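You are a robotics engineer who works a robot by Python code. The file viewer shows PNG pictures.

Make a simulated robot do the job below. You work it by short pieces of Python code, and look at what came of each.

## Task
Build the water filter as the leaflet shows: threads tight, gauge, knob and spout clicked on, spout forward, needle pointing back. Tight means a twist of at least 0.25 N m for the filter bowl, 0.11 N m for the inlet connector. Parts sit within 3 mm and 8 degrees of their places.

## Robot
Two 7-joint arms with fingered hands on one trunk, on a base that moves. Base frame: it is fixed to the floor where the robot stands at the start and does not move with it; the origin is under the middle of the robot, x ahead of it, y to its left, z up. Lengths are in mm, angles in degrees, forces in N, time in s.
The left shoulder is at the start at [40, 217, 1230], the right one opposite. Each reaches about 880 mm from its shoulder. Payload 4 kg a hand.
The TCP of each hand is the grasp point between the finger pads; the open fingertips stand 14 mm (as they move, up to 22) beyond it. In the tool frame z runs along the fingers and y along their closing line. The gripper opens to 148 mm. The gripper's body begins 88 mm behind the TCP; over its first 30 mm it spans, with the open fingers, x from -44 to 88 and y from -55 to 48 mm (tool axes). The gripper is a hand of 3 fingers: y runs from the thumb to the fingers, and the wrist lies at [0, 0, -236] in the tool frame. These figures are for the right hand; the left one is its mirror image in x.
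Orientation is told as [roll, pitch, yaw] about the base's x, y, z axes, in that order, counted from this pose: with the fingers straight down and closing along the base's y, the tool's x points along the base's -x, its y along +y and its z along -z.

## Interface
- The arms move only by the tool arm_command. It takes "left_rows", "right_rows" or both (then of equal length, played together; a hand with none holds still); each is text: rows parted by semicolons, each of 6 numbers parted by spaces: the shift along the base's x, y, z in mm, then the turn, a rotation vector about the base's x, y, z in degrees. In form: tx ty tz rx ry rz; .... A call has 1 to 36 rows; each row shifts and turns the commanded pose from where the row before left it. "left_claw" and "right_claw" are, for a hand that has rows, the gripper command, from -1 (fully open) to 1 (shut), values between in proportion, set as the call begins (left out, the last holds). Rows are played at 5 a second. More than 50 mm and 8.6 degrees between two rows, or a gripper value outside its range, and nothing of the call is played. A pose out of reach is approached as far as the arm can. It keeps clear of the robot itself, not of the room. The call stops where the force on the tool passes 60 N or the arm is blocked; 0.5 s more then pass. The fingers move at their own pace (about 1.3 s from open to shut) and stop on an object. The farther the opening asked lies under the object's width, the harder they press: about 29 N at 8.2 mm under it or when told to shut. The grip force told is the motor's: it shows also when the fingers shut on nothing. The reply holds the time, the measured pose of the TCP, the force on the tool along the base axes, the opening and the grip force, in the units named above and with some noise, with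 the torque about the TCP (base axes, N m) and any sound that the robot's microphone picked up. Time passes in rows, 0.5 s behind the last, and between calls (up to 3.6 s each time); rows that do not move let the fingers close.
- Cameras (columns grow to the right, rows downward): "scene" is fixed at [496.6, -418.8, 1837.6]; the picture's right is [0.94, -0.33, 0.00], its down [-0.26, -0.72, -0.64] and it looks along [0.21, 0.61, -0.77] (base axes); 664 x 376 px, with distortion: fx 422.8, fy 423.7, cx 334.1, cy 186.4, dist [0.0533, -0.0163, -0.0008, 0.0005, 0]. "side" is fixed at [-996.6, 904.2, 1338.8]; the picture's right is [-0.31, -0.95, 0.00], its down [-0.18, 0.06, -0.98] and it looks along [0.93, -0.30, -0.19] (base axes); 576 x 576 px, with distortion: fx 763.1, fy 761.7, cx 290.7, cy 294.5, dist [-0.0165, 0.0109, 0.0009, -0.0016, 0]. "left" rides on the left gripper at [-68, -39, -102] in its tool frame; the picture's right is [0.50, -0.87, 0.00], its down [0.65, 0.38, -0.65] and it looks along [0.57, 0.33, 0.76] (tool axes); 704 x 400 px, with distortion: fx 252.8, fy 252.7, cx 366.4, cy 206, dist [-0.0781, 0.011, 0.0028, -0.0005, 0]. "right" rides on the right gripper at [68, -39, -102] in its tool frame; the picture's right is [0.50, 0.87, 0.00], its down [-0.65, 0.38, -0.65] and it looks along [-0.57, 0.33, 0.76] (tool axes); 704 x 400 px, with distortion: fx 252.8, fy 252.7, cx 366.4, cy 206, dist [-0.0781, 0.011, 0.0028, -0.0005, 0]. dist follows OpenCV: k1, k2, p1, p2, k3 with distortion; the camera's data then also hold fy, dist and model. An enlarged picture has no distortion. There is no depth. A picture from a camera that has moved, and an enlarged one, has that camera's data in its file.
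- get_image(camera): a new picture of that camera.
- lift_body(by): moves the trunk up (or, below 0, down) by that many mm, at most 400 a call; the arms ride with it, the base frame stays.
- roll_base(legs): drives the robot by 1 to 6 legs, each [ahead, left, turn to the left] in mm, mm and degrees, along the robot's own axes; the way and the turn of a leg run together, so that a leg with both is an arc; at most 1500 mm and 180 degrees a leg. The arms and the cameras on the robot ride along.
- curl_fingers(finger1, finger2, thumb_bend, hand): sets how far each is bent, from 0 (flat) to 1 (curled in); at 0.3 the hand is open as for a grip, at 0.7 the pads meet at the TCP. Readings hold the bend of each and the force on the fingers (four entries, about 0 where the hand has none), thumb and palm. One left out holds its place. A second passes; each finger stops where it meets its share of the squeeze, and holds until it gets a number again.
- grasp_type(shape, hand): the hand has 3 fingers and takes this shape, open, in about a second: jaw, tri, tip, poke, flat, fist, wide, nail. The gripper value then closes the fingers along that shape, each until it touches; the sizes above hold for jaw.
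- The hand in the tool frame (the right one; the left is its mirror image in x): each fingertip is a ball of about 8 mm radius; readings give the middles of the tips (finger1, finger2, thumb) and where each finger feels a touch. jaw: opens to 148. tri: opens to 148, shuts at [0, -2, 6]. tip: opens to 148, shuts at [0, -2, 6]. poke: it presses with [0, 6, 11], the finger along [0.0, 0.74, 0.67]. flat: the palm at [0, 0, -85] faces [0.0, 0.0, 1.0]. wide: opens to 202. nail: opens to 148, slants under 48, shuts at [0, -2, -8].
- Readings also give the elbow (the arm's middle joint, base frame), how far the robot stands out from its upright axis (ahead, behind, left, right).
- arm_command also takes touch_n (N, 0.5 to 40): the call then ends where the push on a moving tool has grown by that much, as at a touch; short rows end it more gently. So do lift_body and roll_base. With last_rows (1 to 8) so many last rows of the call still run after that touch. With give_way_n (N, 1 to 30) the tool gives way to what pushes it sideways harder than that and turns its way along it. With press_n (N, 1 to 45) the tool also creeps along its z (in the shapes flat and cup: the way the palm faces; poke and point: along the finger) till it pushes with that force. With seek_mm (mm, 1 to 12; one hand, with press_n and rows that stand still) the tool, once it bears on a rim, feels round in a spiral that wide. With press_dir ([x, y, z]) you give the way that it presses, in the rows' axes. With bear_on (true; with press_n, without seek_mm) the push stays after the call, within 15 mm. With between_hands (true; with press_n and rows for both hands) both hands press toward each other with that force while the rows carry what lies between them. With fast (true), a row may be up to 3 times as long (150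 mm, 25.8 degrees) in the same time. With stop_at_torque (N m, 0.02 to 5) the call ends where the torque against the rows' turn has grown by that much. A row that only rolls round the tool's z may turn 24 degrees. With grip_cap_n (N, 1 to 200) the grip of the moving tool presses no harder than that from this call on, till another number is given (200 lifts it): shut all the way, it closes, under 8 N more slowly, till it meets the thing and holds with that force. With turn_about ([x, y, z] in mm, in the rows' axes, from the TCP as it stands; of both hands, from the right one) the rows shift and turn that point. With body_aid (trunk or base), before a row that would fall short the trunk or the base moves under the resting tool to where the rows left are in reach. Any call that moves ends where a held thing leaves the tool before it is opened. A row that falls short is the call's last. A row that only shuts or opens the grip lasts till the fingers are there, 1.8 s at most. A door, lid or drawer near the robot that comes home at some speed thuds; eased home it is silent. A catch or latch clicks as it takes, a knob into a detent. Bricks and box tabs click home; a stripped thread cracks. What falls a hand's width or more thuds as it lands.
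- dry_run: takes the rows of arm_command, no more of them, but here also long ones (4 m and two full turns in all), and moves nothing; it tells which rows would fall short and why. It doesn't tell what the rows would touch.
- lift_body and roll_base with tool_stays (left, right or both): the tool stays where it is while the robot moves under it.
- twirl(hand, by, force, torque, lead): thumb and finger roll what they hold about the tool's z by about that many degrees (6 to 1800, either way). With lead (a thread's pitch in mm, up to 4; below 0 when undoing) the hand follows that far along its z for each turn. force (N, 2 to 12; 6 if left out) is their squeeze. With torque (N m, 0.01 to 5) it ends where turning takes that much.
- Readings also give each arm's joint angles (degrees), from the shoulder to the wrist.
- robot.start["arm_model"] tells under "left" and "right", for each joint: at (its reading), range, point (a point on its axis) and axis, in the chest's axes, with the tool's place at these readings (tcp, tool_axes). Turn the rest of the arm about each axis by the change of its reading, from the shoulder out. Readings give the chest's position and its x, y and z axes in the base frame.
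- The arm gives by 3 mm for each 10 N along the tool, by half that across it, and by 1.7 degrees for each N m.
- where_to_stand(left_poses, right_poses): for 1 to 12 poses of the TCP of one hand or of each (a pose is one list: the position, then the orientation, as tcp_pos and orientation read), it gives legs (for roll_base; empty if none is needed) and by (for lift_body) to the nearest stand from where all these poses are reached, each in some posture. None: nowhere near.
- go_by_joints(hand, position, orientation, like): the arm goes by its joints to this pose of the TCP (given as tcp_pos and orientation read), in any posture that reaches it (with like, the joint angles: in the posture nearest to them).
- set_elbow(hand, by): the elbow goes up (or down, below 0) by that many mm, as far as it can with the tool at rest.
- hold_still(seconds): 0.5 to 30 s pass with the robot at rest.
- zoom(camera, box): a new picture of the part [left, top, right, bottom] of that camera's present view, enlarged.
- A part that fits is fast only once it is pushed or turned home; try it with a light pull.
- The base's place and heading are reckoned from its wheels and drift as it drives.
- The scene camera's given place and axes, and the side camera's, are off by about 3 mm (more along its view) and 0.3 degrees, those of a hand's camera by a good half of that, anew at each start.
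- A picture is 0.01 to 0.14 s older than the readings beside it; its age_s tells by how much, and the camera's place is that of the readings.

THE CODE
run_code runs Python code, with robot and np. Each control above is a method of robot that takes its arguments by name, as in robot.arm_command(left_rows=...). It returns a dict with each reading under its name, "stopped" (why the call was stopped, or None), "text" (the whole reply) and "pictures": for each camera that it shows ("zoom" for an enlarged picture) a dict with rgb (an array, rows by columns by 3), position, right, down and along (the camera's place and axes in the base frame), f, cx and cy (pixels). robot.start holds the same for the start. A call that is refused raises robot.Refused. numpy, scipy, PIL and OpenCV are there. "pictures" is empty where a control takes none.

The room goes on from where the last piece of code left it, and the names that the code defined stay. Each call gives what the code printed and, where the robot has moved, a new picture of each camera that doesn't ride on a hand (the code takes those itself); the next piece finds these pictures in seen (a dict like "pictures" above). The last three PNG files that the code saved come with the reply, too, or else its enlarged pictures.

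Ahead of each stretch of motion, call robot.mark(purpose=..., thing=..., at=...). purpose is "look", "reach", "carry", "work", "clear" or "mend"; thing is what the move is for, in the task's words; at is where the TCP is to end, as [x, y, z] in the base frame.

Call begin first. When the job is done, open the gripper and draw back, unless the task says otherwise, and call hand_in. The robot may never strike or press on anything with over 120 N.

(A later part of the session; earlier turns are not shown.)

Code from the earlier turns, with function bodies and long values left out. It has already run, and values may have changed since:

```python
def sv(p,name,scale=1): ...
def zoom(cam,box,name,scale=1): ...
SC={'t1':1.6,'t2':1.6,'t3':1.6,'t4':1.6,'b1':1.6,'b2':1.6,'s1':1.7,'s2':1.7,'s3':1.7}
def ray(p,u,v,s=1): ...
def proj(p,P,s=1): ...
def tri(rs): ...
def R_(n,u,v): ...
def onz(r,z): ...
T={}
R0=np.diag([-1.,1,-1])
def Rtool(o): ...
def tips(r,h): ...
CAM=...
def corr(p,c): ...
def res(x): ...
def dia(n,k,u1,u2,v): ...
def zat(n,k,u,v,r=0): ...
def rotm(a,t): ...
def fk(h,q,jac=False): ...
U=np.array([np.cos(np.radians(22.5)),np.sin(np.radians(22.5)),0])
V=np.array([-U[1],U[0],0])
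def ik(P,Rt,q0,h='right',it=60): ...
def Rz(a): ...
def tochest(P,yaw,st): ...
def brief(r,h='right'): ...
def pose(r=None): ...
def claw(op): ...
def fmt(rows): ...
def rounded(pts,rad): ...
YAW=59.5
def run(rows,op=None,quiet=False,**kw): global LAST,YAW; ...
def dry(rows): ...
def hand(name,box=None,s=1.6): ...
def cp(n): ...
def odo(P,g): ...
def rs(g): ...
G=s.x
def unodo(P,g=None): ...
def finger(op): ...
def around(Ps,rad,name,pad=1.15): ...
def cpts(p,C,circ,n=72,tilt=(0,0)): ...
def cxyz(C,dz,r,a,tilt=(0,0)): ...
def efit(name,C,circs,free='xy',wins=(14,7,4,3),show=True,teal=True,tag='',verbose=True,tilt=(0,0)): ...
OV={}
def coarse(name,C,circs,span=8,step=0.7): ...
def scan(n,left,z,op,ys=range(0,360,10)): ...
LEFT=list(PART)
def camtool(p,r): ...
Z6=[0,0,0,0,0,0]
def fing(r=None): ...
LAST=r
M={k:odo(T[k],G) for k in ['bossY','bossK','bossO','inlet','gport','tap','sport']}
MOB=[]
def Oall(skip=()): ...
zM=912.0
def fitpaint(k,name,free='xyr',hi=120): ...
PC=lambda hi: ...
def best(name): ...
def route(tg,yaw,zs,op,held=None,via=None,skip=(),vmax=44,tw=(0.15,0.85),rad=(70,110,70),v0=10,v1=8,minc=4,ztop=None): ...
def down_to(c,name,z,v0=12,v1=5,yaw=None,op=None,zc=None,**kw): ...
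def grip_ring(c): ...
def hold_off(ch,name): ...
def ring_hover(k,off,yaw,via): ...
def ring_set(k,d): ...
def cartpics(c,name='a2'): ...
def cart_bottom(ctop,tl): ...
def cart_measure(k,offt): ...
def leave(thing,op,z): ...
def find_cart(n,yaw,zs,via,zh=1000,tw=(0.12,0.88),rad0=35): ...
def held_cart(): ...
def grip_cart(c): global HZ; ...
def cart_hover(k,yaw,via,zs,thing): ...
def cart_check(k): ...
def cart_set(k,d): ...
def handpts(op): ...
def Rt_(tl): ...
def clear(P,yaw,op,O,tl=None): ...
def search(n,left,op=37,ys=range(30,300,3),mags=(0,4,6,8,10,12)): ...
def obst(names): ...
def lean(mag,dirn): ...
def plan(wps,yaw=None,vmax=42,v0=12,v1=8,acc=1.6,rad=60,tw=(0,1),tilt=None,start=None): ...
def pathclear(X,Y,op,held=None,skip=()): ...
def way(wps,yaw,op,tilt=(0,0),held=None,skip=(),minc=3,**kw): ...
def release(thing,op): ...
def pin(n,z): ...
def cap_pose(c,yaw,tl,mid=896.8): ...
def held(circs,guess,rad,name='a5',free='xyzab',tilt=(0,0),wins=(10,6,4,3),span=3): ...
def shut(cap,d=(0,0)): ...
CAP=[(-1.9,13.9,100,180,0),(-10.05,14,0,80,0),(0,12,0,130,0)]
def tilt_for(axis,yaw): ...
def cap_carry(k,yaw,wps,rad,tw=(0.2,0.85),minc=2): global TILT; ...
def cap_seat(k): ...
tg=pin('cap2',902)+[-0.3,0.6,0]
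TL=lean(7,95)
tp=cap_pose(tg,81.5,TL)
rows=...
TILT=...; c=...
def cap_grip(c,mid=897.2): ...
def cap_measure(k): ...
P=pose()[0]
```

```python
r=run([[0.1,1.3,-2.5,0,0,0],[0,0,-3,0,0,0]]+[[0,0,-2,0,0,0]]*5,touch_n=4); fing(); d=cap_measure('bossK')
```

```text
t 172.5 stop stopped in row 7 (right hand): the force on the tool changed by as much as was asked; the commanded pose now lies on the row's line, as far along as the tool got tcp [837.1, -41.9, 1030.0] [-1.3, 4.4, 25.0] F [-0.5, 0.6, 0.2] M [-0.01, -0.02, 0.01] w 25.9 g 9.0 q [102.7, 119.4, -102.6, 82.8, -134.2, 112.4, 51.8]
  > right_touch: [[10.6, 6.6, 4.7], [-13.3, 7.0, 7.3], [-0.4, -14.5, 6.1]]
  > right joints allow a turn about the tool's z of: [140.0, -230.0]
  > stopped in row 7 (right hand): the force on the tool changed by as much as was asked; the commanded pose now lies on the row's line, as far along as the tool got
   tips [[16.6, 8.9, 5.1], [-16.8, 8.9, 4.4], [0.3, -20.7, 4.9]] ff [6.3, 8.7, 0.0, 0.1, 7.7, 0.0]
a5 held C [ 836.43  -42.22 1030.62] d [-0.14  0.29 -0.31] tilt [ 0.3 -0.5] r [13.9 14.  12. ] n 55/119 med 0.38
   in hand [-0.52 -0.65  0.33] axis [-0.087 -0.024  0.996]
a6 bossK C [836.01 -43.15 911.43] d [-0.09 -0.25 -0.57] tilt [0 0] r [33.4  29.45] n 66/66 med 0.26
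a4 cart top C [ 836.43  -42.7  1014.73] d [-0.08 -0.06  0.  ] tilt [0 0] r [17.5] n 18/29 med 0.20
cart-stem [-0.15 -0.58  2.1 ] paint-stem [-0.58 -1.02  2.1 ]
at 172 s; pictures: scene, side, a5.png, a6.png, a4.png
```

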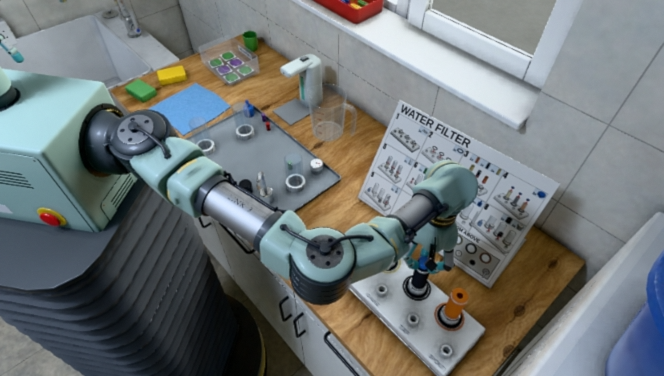

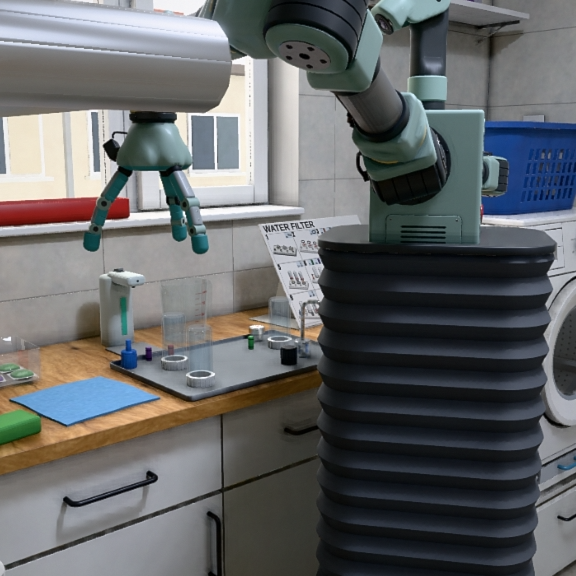

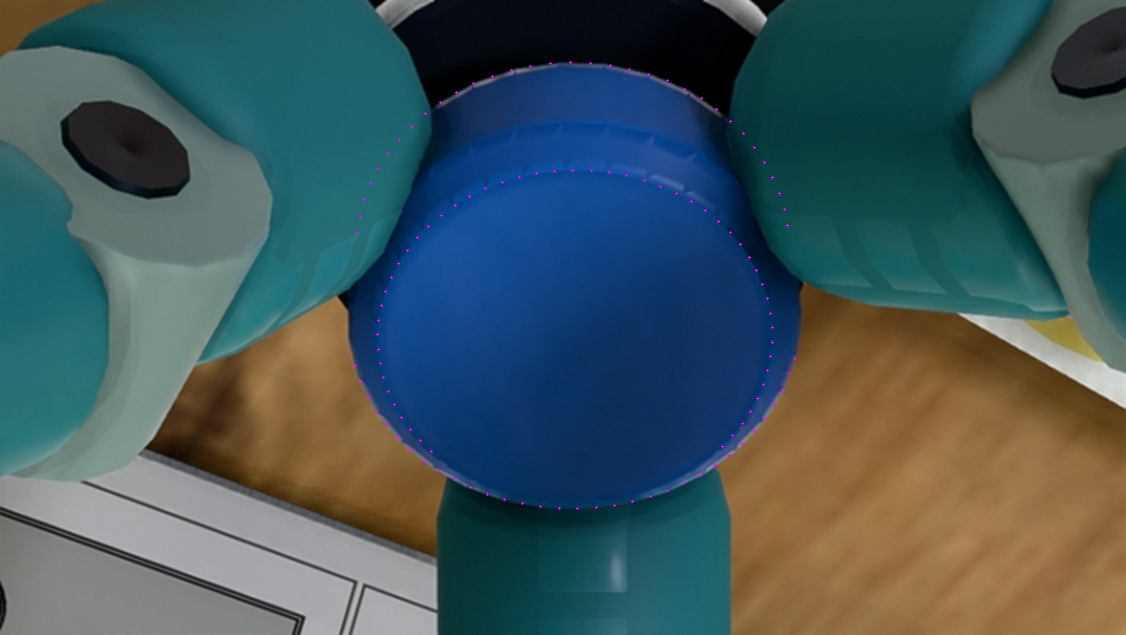

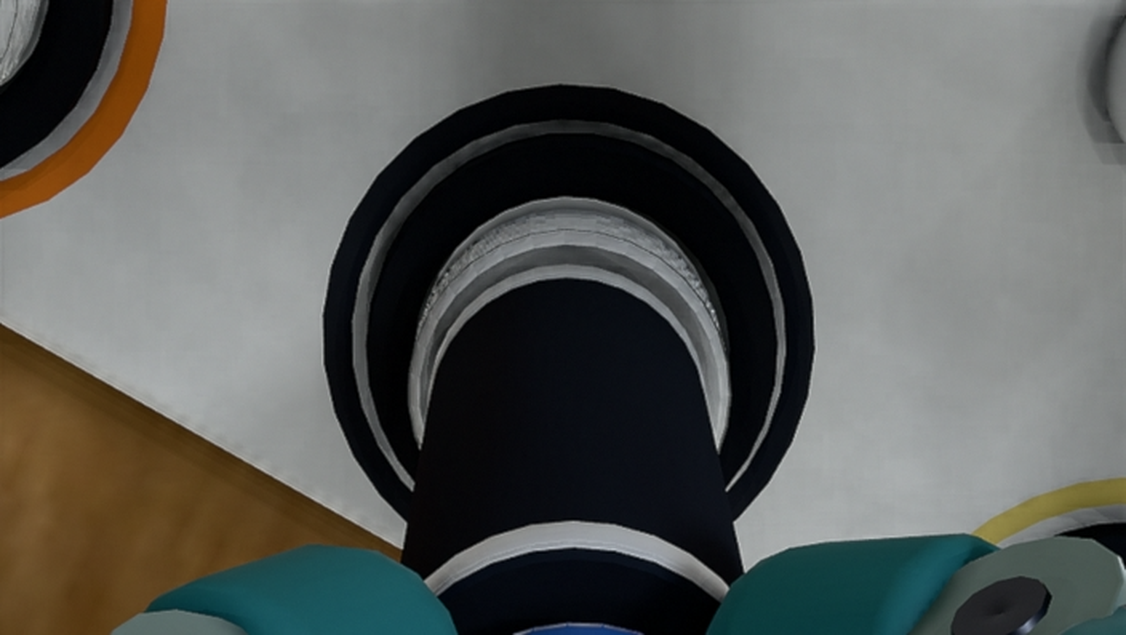

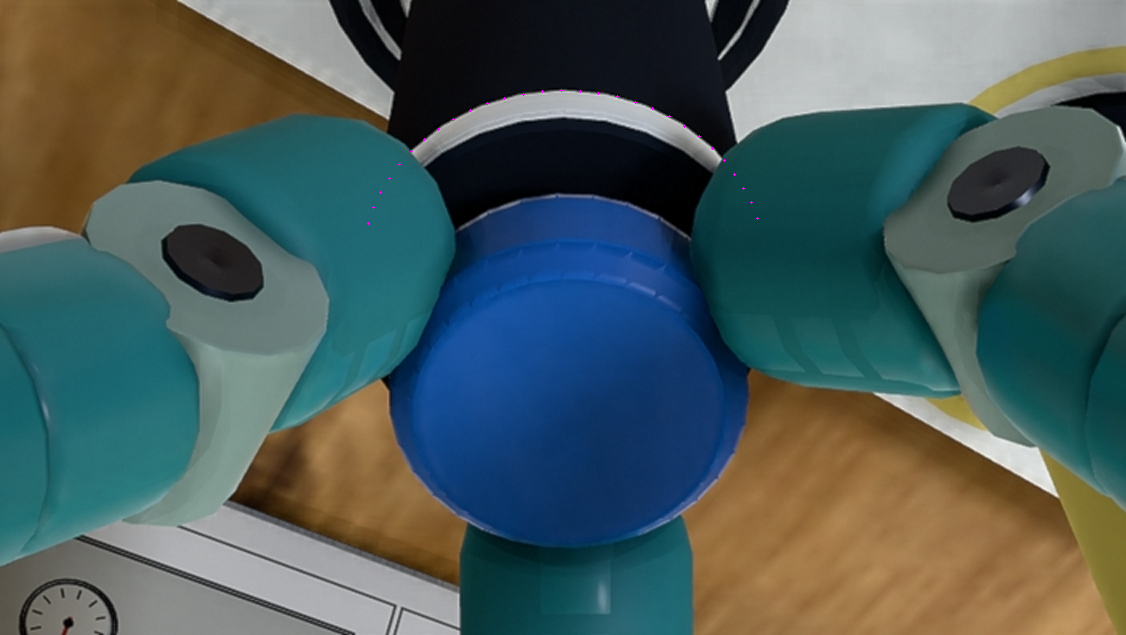

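```python
release('cartridge cap',38); cap_seat('bossK')
MOB.append((*M['bossK'][:2],14,1025.5,'capK'))
tg=pin('cap3',902)+[-0.3,0,0]; O=Oall(('cap3',)); print(tg)
CH=np.array(LAST['chest position']); CA=np.array(LAST['chest axes']).T
def ikw(P,yaw,tl,q0):
    return ik(CA.T@(np.array(P)-CH),CA.T@Rt_(tl)@Rz(yaw)@R0,q0)
print(fk('right',LAST['right_joint angles'])[0]@CA.T+CH,LAST['right_tcp_pos'])
for tl in [lean(5,200),lean(6,170),lean(6,150),lean(7,140),lean(7,130)]:
    print(tl.round(1),[(y,round(float(clear(cap_pose(tg,y,tl),y,36,O,tl)[0]),1)) for y in (50,56,62,68,130,136,142)])
    for dz in (0,20,40):
        q,ep,er,pts=ikw(cap_pose(tg,60,tl)+[0,0,dz],60,tl,[85,70,-120,135,-140,70,150]); print('    ',dz,q.round(),round(ep,1))
```

```text
> right_mean force: [-0.04, 0.01, 0.01]
  > right joints allow a turn about the tool's z of: [140.0, -230.0]
a6 bossK C [835.89 -42.95 911.53] d [-0.21 -0.05 -0.47] tilt [0 0] r [33.4  29.45] n 66/66 med 0.23
a4 cap C [ 836.2   -42.42 1025.19] d [-0.2  -0.12 -0.11] tilt [0.7 0.1] r [13.9 14.  12. ] n 82/119 med 0.52
cap top over paint [  0.3   0.5 113.7] (seated: 113.3)
[505.08157215 314.11160947 901.53681122]
[ 837.43986255  -45.38593783 1030.03235457] [837.0, -42.0, 1029.7]
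[ 1.7 -4.7] [(50, -1.3), (56, 1.5), (62, 3.9), (68, 3.3), (130, 2.1), (136, 3.9), (142, 1.8)]
     0 [  67.   58. -120.  144. -164.   98.  160.] 29.2
     20 [  69.   59. -118.  144. -164.  100.  159.] 36.8
     40 [  70.   61. -115.  144. -164.  103.  156.] 53.4
[-1.  -5.9] [(50, 2.8), (56, 5.6), (62, 5.0), (68, 5.2), (130, 4.1), (136, 3.3), (142, 0.5)]
     0 [  68.   55. -121.  144. -164.  100.  160.] 21.2
     20 [  70.   57. -118.  144. -164.  103.  159.] 30.0
     40 [  70.   58. -115.  144. -164.  107.  156.] 47.5
[-3.  -5.2] [(50, 3.5), (56, 3.7), (62, 3.7), (68, 4.4), (130, 3.3), (136, 0.1), (142, -2.2)]
     0 [  64.   56. -114.  144. -164.  102.  155.] 11.9
     20 [  66.   57. -112.  144. -164.  106.  154.] 23.8
     40 [  66.   59. -107.  144. -164.  110.  151.] 42.3
[-4.5 -5.4] [(50, 4.5), (56, 4.0), (62, 4.3), (68, 3.0), (130, 1.9), (136, -0.8), (142, -2.5)]
     0 [  63.   56. -112.  144. -164.  104.  154.] 7.4
     20 [  64.   57. -109.  144. -164.  108.  152.] 20.7
     40 [  66.   58. -107.  144. -163.  111.  150.] 37.4
[-5.4 -4.5] [(50, 2.8), (56, 2.5), (62, 3.1), (68, 0.8), (130, -0.2), (136, -2.8), (142, -4.3)]
     0 [  60.   56. -108.  144. -164.  106.  150.] 3.1
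     20 [  62.   57. -105.  144. -163.  109.  149.] 18.1
     40 [  65.   58. -105.  144. -161.  111.  149.] 32.4
at 174 s; pictures: scene, side, a6.png, a4.png
```

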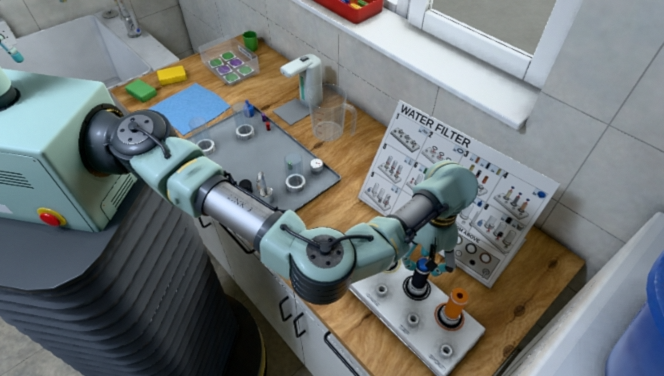

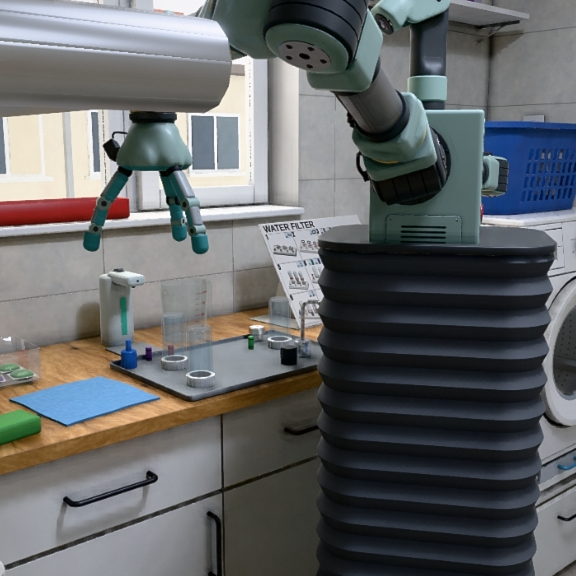

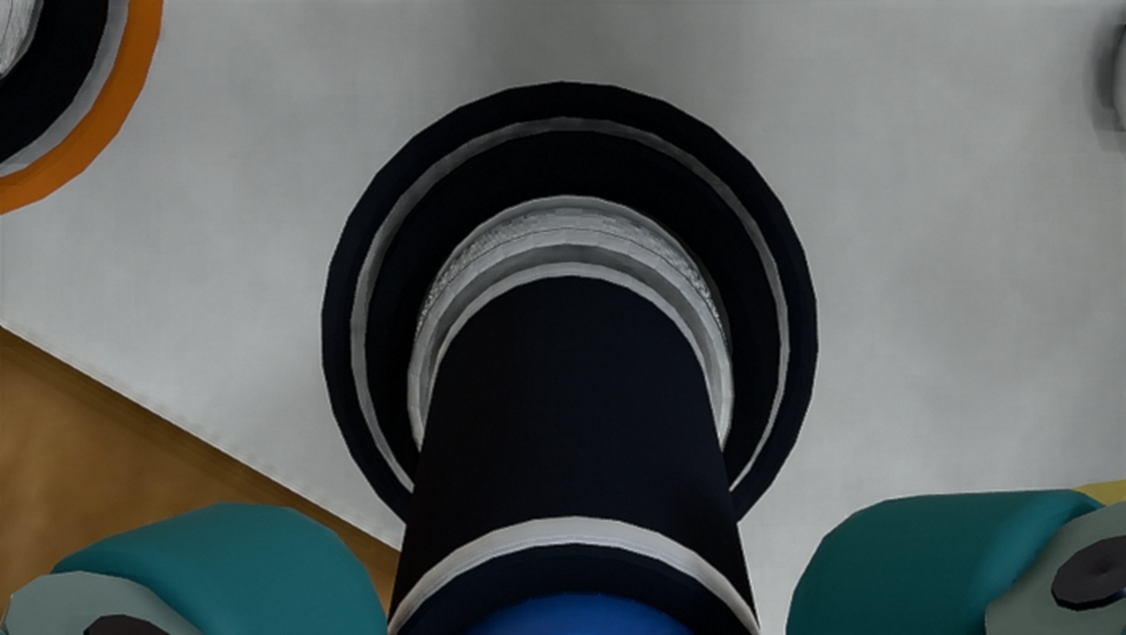

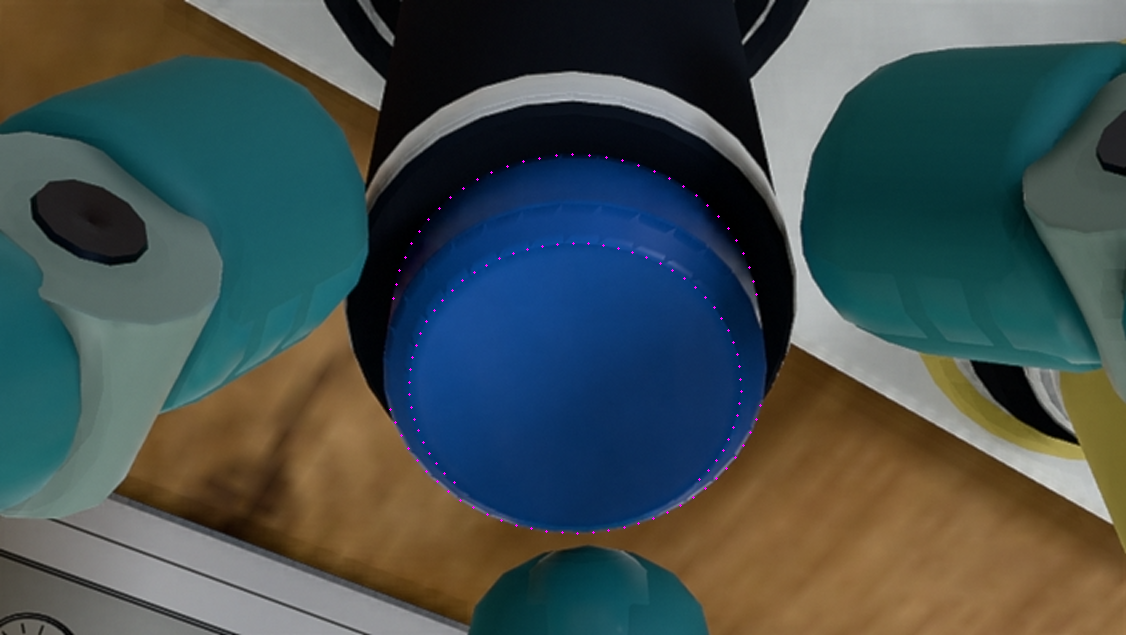

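```python
def ikw(P,yaw,tl,q0,sh=np.zeros(3)):
    return ik(CA.T@(np.array(P)-CH-sh),CA.T@Rt_(tl)@Rz(yaw)@R0,q0,it=80)
for s in (140,170):
    sh=-s*V; print('step',s)
    tl=lean(5.5,175); q=[85,70,-120,135,-140,70,150]
    for dz in (0,40,80,120,150):
        q,ep,er,pts=ikw(cap_pose(tg,60,tl)+[0,0,dz],60,tl,q,sh); print('   cap3',dz,q.round(),round(ep,1))
    for nm,P in [('bowl2',[567,645,975]),('bowl2up',[567,645,1130]),('bowl1',[436,618,975]),('bowl1up',[436,618,1130]),('bowl3',[660,381,975]),('Yup',[799,44,1135]),('Y',[799,44,1010]),('Oup',[872,-131,1135]),('O',[872,-131,1010])]:
        q,ep,er,pts=ikw(P,80,(0,0),q,sh); print('  ',nm,q.round(),round(ep,1))
```

```text
step 140
   cap3 0 [  66.   35. -104.  132. -160.  108.  156.] 0.0
   cap3 40 [  70.   35. -101.  136. -156.  113.  156.] 0.0
   cap3 80 [  74.   35.  -97.  139. -151.  117.  155.] 0.0
   cap3 120 [  78.   35.  -92.  142. -145.  121.  155.] 0.0
   cap3 150 [  81.   35.  -89.  143. -140.  123.  154.] 0.0
   bowl2 [  83.    1. -102.   43. -113.   92.   84.] 0.0
   bowl2up [  99.    3. -103.   48. -108.  105.   80.] 0.0
   bowl1 [  85.   -3. -104.   64. -115.   90.  110.] 0.0
   bowl1up [ 101.   -1. -101.   67. -107.  101.  105.] 0.0
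   bowl3 [  85.   49. -104.  111. -126.   89.  107.] 0.0
   Yup [  66.  111.  -65.  121. -116.  107.   47.] 0.0
   Y [  55.  107.  -81.  120. -115.   75.   63.] 0.0
   Oup [ 50. 126. -74.  95. -93.  84.  14.] 0.0
   O [ 51. 118. -93.  94. -89.  62.  23.] 0.0
step 170
   cap3 0 [  67.   31. -103.  127. -157.  107.  156.] 0.0
   cap3 40 [  71.   31. -100.  131. -153.  112.  155.] 0.0
   cap3 80 [  75.   31.  -97.  134. -149.  116.  155.] 0.0
   cap3 120 [  79.   31.  -93.  137. -144.  119.  155.] 0.0
   cap3 150 [  82.   31.  -89.  138. -139.  122.  154.] 0.0
   bowl2 [  80.  -13. -101.   12. -112.   95.   67.] 0.1
   bowl2up [  97.   -7. -103.   29. -110.  109.   69.] 0.0
   bowl1 [  83.   -9. -103.   51. -115.   91.  103.] 0.0
   bowl1up [ 100.   -7. -101.   56. -107.  104.   98.] 0.0
   bowl3 [  85.   44. -105.  107. -125.   88.  108.] 0.0
   Yup [  70.  107.  -65.  124. -119.  112.   51.] 0.0
   Y [  56.  104.  -79.  123. -118.   79.   68.] 0.0
   Oup [ 51. 126. -72. 101. -96.  86.  20.] 0.0
   O [ 51. 117. -90. 100. -93.  62.  31.] 0.0
at 174 s; pictures: none, as the robot has not moved
```

```python
P=pose()[0]; robot.mark(purpose='clear',thing='cartridge cap',at=[float(P[0]),float(P[1]),1062])
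r=run([[0,0,8,0,0,0],[0,0,12,0,0,0],[0,0,12,0,0,0]])
robot.mark(purpose='reach',thing='third cartridge cap',at=[505,314,903])
hd=LAST['robot x, y, heading'][2]; leg=Rz(-hd)@(-140*V); print(leg)
r=robot.roll_base(legs=[[float(leg[0]),float(leg[1]),0]],tool_stays='right'); LAST=r; brief(r); print(r['robot x, y, heading'],r['chest position'],r['right_elbow'])
hand('a1')
Mn={}
for k in ['bossY','bossK','bossO']:
    C=np.r_[M[k][:2],zM]; around(C,38,'a4'); Mn[k]=efit('a4',coarse('a4',C,PC(90),7),PC(90),'xyz',wins=(6,4,3),tag=k); print(M[k][:2])
print(best('a4'))
```

```text
t 174.8 stop None tcp [836.2, -39.6, 1062.2] [-1.4, 4.4, 25.0] F [0.0, -0.3, 0.3] M [0.02, 0.01, -0.02] w 38.5 g 0.0 q [97.4, 119.2, -95.6, 83.9, -133.9, 116.2, 50.3]
  > right joints allow a turn about the tool's z of: [140.0, -230.0]
[ -84.05883155 -111.95585219    0.        ]
t 178.4 stop None tcp [835.5, -40.1, 1062.6] [-1.4, 4.4, 25.0] F [-0.3, 0.3, 0.7] M [0.02, 0.01, -0.03] w 38.5 g 0.0 q [103.3, 115.9, -99.9, 108.3, -135.9, 121.6, 75.4]
[218.0, 126.6, 59.7] [220.4, 129.7, 1317.7] [655.2, -230.2, 1282.1]
a4 bossY C [798.93  43.32 912.4 ] d [-0.07 -0.28  0.4 ] tilt [0 0] r [33.4  29.45] n 45/74 med 0.03
[799.7  44.3]
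a4 bossK C [835.43 -44.51 912.15] d [ 0.23 -0.01  0.15] tilt [0 0] r [33.4  29.45] n 74/74 med 0.26
[835.9 -43.8]
a4 bossO C [ 871.89 -132.36  912.17] d [ 0.29 -0.26  0.17] tilt [0 0] r [33.4  29.45] n 74/74 med 0.24
[ 872.3 -130.7]
(array([ 835.38499221,  -40.34462454, 1063.04007752]), array([ 835.26998443,  -40.58924909, 1063.48015504]))
at 178 s; pictures: scene, side, a1.png, a4.png
```

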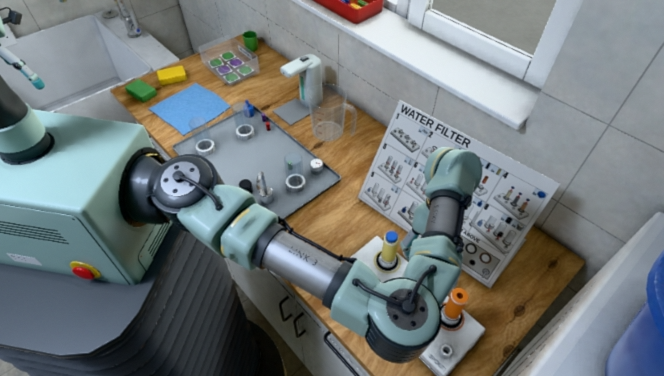

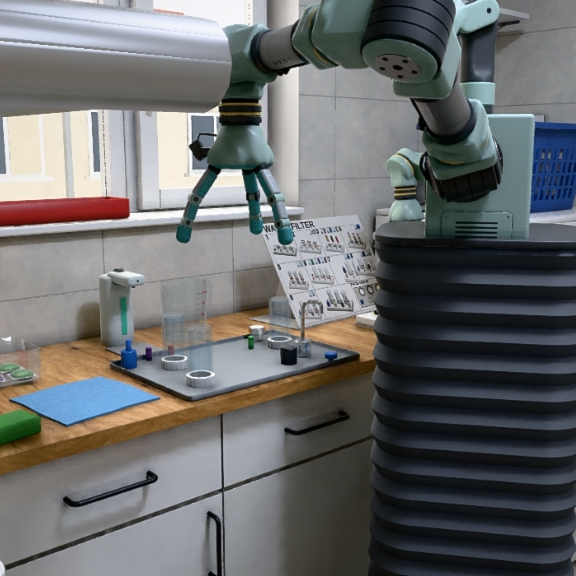

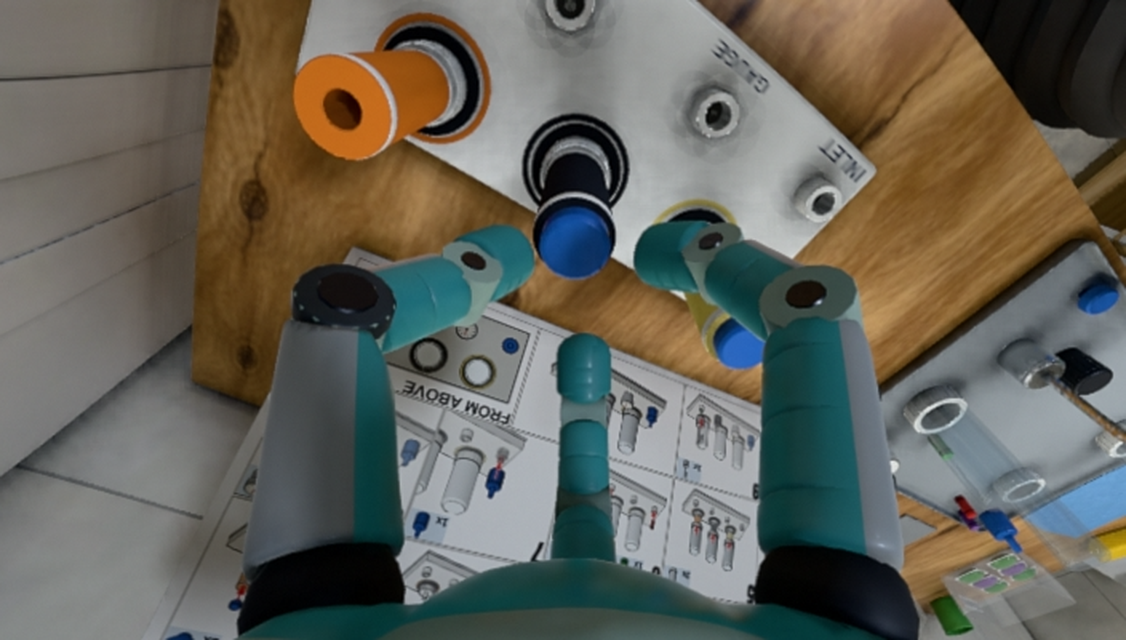

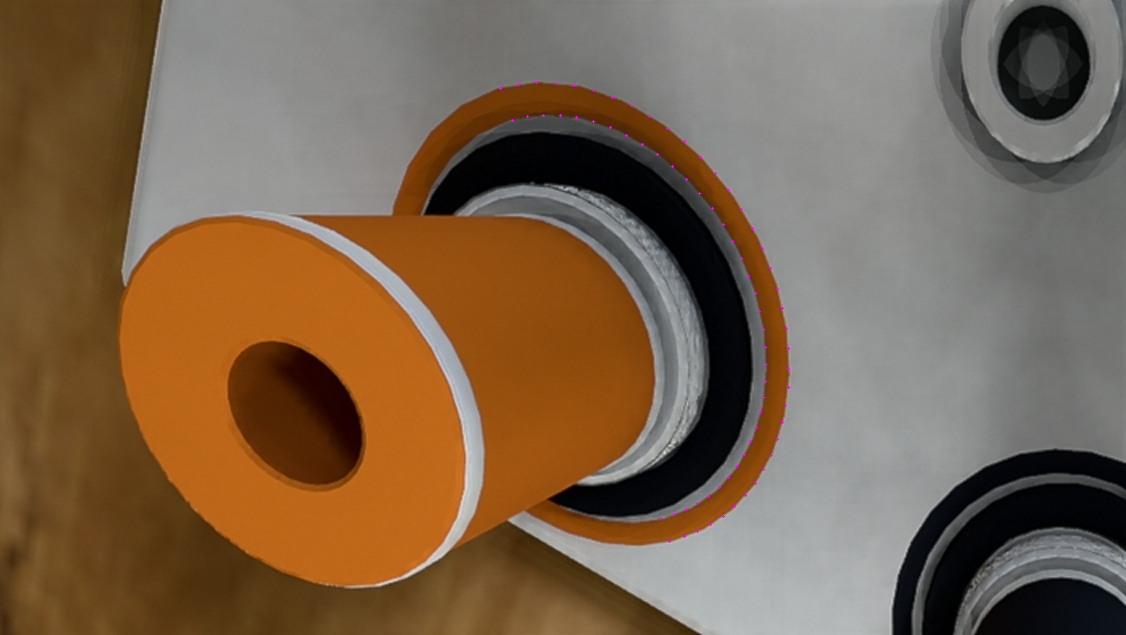

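```python
PORT=[(0,7.6,0,180,0),(0,11.4,100,180,0)]
for k in ['inlet','gport','tap']:
    around(M[k],18,'a6'); cc=efit('a6',coarse('a6',M[k],PORT,4,0.5),PORT,'xyr',wins=(5,4,3),tag=k); print(M[k]); Mn[k]=cc
for k in ['bossY','bossK','bossO']: M[k][:2]+=[-0.3,-0.6]
G=G+[-0.2,-0.4,0,0]; CH=np.array(LAST['chest position']); CA=np.array(LAST['chest axes']).T
tg=pin('cap3',902)+[-0.3,0,0]; TL=lean(5.5,175); tp=cap_pose(tg,58,TL)
rows=way([[650,150,1062],[tp[0]-2,tp[1]-4,1045],[tp[0],tp[1],965]],58,37,TL,rad=[110,45],tw=(0.05,0.8))
if rows:
    r=run(rows); TILT=TL; hand('a1'); around(tg,22,'a2'); OV.clear()
    c=efit('a2',coarse('a2',tg,CAP,5,0.5),CAP,'xy',wins=(6,4,3)); print(best('a2'),tg)
    zoom('side',[260,280,380,400],'a3',1.7)
```

```text
a6 inlet C [715.86  55.93 929.74] d [-0.02  0.23  0.  ] tilt [0 0] r [ 7.66 11.39] n 84/105 med 0.32
[715.88251679  56.19309944 929.74299821]
a6 gport C [750.75 -27.98 930.14] d [-0.08 -0.22  0.  ] tilt [0 0] r [ 7.58 11.38] n 81/105 med 0.42
[750.83433371 -27.25973652 930.13644123]
a6 tap C [ 787.24 -115.65  930.28] d [0.19 0.9  0.  ] tilt [0 0] r [ 6.9  11.89] n 38/105 med 0.47
[ 787.05175114 -114.55040646  930.28259282]
clear: hand (12.4, 'spouttube', 17) held (999, '', 0) rows 18
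right hand would fall short: row 8, 9, 10, 11, 12, 13, 14 (row 8: joint 4 at its end (1 is at the shoulder); short by 30.0 mm and 3.0 degrees; another posture of the arm reaches the last pose; with body_aid the robot looks for a place from which the rows are in reach)
right fingertips at the last pose, as now bent (base frame): [[482.0, 301.0, 956.0], [507.0, 339.0, 958.0], [528.0, 299.0, 960.0]]
at 178 s; pictures: scene, side, a6.png
```

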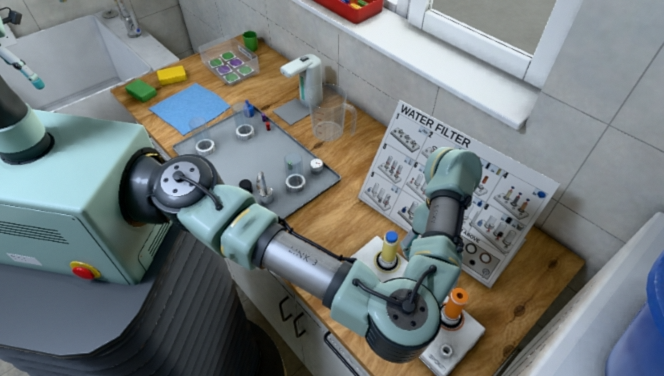

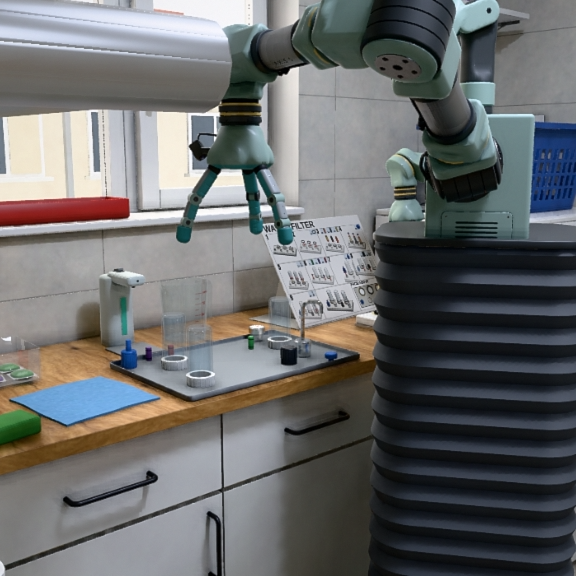

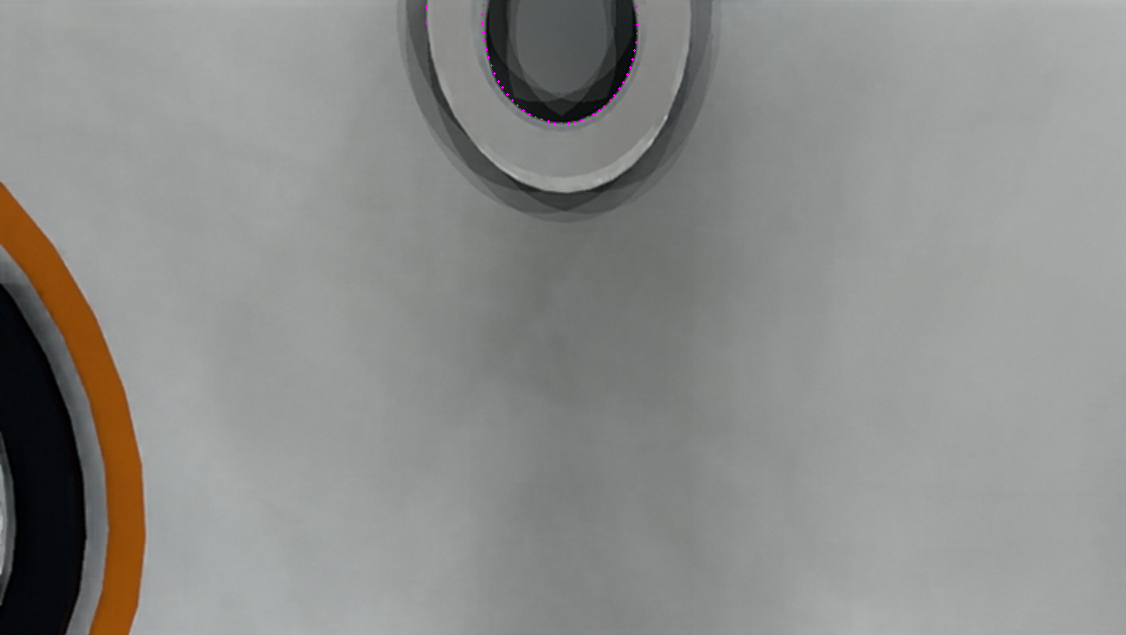

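```python
rows=way([[665,290,1062],[tp[0]-1,tp[1]+8,1054],[tp[0],tp[1],965]],58,37,TL,rad=[110,32],tw=(0.05,0.8))
if rows:
    r=run(rows); TILT=TL; hand('a1'); around(tg,22,'a2'); OV.clear()
    c=efit('a2',coarse('a2',tg,CAP,5,0.5),CAP,'xy',wins=(6,4,3)); print(best('a2'),tg)
    zoom('side',[260,280,380,400],'a3',1.7)
```

```text
clear: hand (10.0, 'spouttube', 15) held (999, '', 0) rows 19
t 183.6 stop None tcp [504.6, 312.5, 964.1] [-4.9, -2.7, 58.1] F [-0.9, 0.1, -0.1] M [0.02, -0.01, 0.02] w 38.6 g 0.1 q [82.7, 34.1, -110.9, 140.4, -146.2, 102.3, 169.4]
  > right joints allow a turn about the tool's z of: [30.0, -360.0]
a2  C [504.71 313.17 901.54] d [-0.17 -0.05  0.  ] tilt [0 0] r [13.9 14.  12. ] n 107/119 med 0.26
(array([504.43010776, 312.59928892, 964.34439468]), array([504.26021552, 312.69857784, 964.58878936])) [504.88157215 313.71160947 901.53681122]
at 184 s; pictures: scene, side, a1.png, a2.png, a3.png
```

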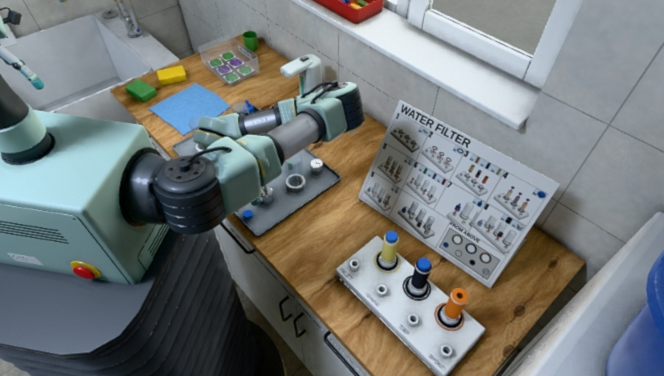

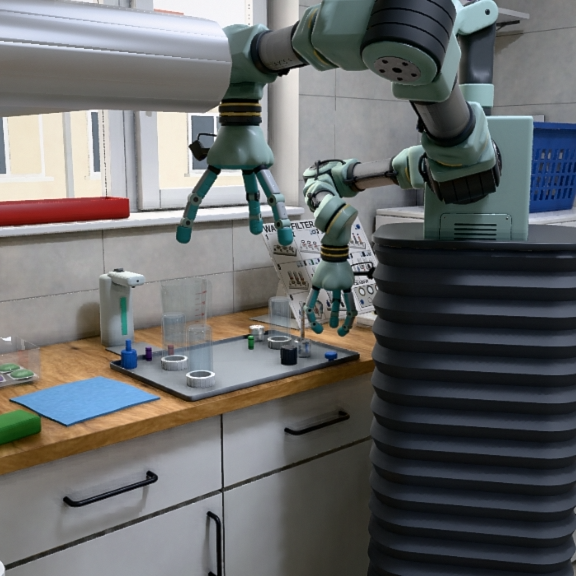

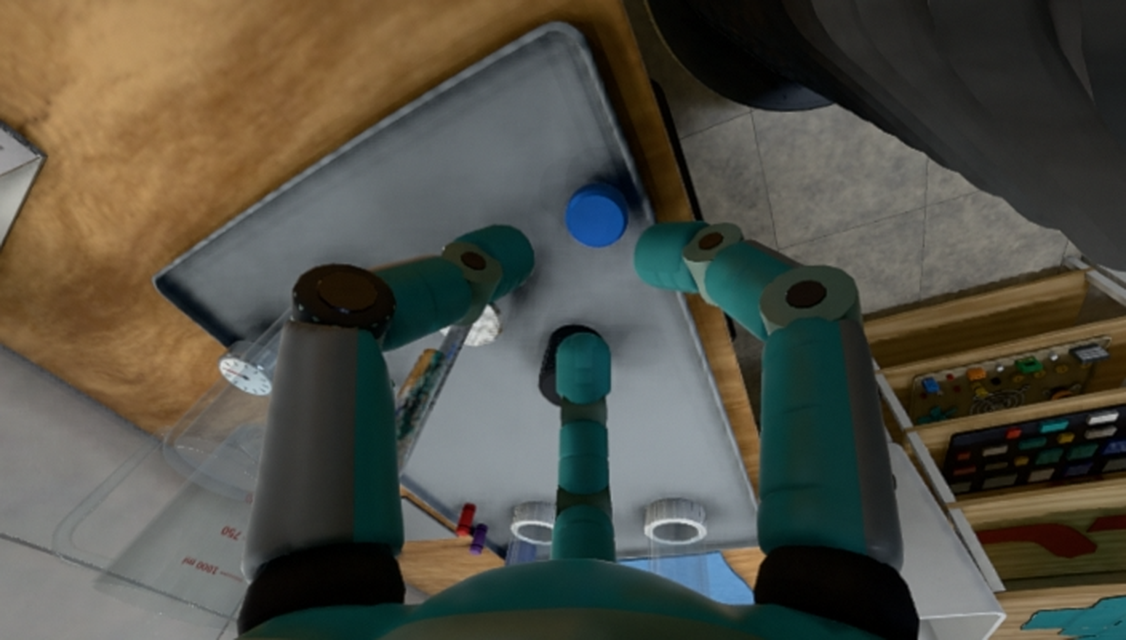

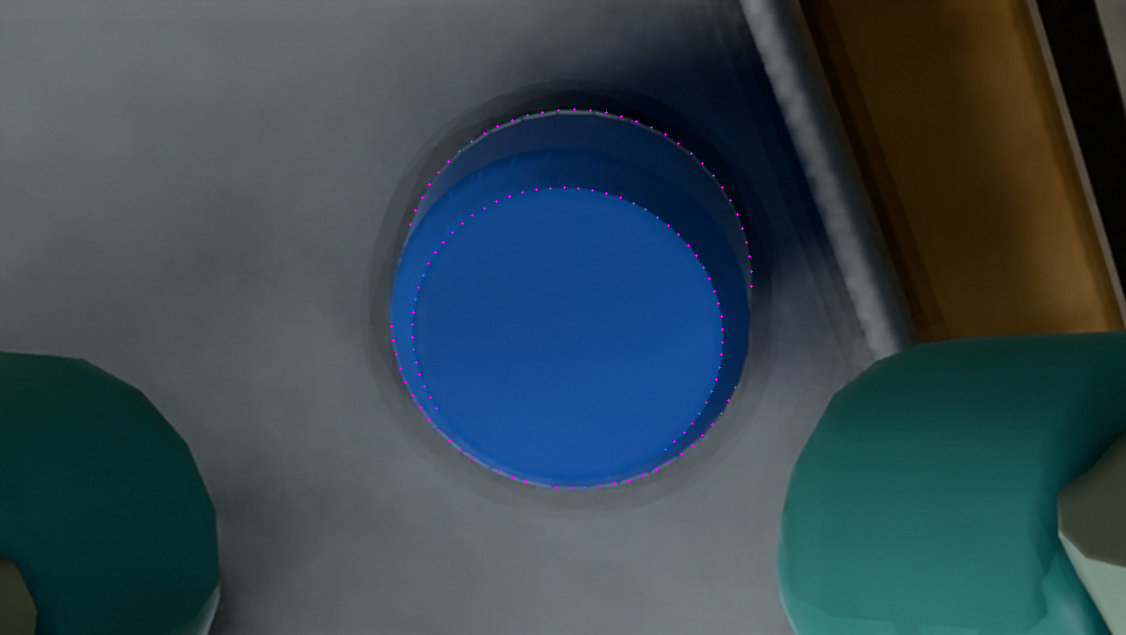

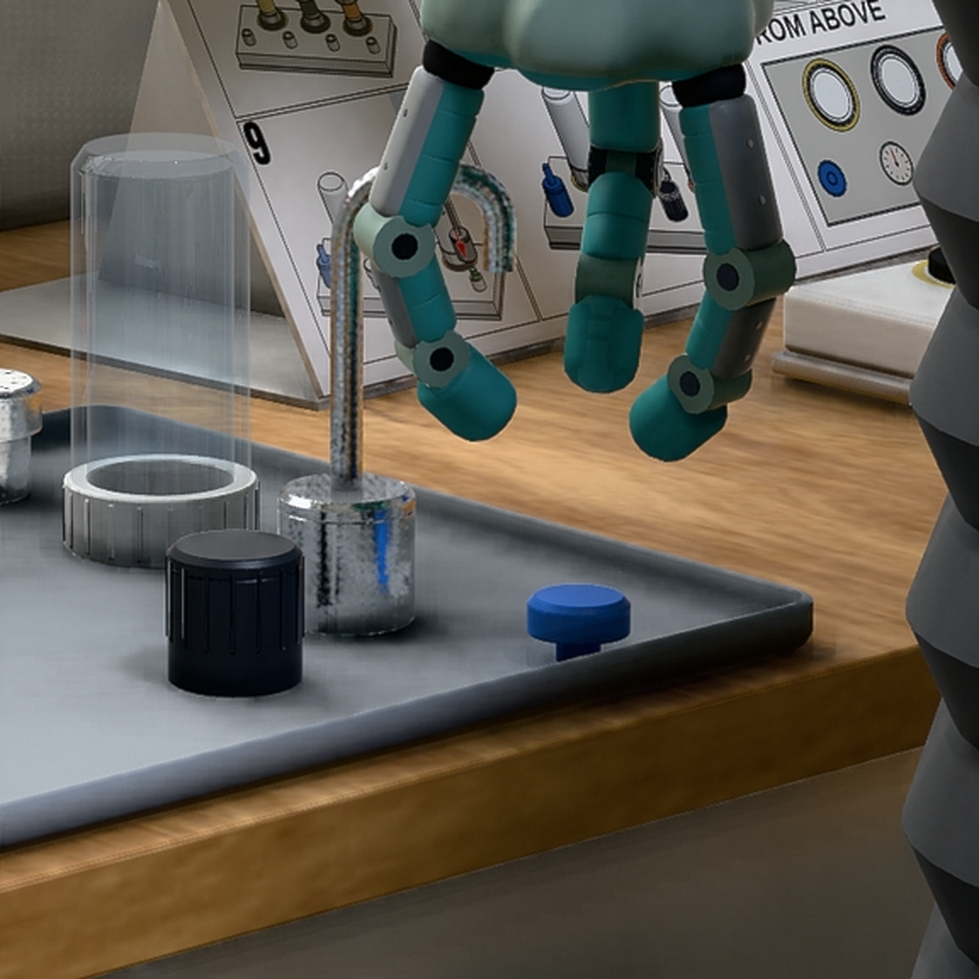

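```python
CAM['a3']='side'; SC['a3']=1.7
def o_(P): return odo(P,G)+[1,0.8,0]
for z in (888,890,892,894):
    A=[onz(ray(cp('a2'),u,v,1.6),z) for u,v in [(742,0),(868,345),(778,0),(915,345)]]
    B=[o_(onz(ray(cp('a3'),u,v,1.7),z)) for u,v in [(300,735),(580,655),(300,746),(580,668)]]
    print(z,[round((a-c)@U,1) for a in A],[round((b-c)@U,1) for b in B])
around(c-U*20,45,'a4')
```

```text
888 [np.float64(-19.6), np.float64(-19.4), np.float64(-22.1), np.float64(-23.0)] [np.float64(-11.4), np.float64(-4.0), np.float64(-18.7), np.float64(-13.1)]
890 [np.float64(-19.9), np.float64(-19.7), np.float64(-22.4), np.float64(-23.2)] [np.float64(-16.5), np.float64(-9.1), np.float64(-23.8), np.float64(-18.2)]
892 [np.float64(-20.2), np.float64(-19.9), np.float64(-22.6), np.float64(-23.4)] [np.float64(-21.5), np.float64(-14.2), np.float64(-28.8), np.float64(-23.3)]
894 [np.float64(-20.4), np.float64(-20.2), np.float64(-22.8), np.float64(-23.6)] [np.float64(-26.6), np.float64(-19.3), np.float64(-33.9), np.float64(-28.3)]
at 184 s; pictures: a4.png
```

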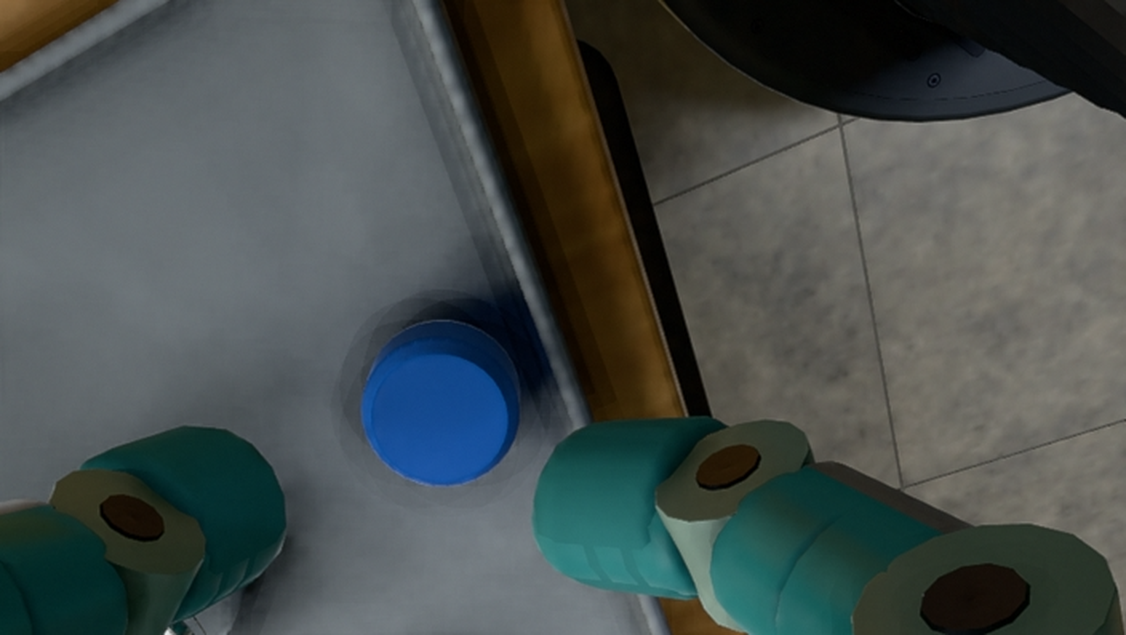

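```python
se=o_(T['spout end']); around(se+[8,14,10],40,'a4'); print(se,proj(cp('a4'),se,1.6),se-c)
def rimO(c): return [(*(c-U*21.5+V*t)[:2],1.7,892,'rim') for t in range(-50,51,2)]
O=Oall(('cap3',))
for mag in (3,3.5,4,4.5):
    for dr in (165,180,195):
        tl=lean(mag,dr); out=[]
        for y in (58,61,64,67):
            tp=np.array([[22*np.cos(a),22*np.sin(a),-6] for a in np.radians([30,150,270])])@(Rt_(tl)@Rz(y)).T
            P=np.r_[c[:2]-tp[:,:2].mean(0),901.5-tp[1,2]]; out.append((y,round(float(clear(P,y,37,O,tl)[0]),1),(P[2]+tp[:,2]).round(1).tolist()))
        print(mag,dr,out[0],out[1][:2],out[2][:2],out[3][:2])
```

```text
[548.02152444 319.60079426 982.73384104] [[673.87596424 200.18664798]] [43.30909535  6.43516986 81.19702982]
3 165 (58, 0.3, [902.1, 901.5, 903.4]) (61, -0.1) (64, -0.3) (67, -0.3)
3 180 (58, 1.0, [902.6, 901.5, 903.5]) (61, 0.5) (64, 0.1) (67, 0.0)
3 195 (58, 0.6, [903.0, 901.5, 903.4]) (61, 0.7) (64, 0.3) (67, 0.1)
3.5 165 (58, 1.1, [902.2, 901.5, 903.8]) (61, 0.7) (64, 0.6) (67, 0.6)
3.5 180 (58, 1.9, [902.7, 901.5, 903.8]) (61, 1.3) (64, 1.0) (67, 0.9)
3.5 195 (58, 1.2, [903.2, 901.5, 903.7]) (61, 1.7) (64, 1.2) (67, 1.0)
4 165 (58, 1.9, [902.3, 901.5, 904.1]) (61, 1.6) (64, 1.4) (67, 1.5)
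4 180 (58, 2.7, [902.9, 901.5, 904.2]) (61, 2.2) (64, 1.9) (67, 1.9)
4 195 (58, 1.8, [903.4, 901.5, 904.0]) (61, 2.6) (64, 2.1) (67, 1.9)
4.5 165 (58, 2.7, [902.4, 901.5, 904.4]) (61, 2.4) (64, 2.3) (67, 2.4)
4.5 180 (58, 3.6, [903.1, 901.5, 904.5]) (61, 3.1) (64, 2.8) (67, 2.8)
4.5 195 (58, 2.4, [903.7, 901.5, 904.4]) (61, 3.5) (64, 3.1) (67, 2.8)
at 184 s; pictures: a4.png
```

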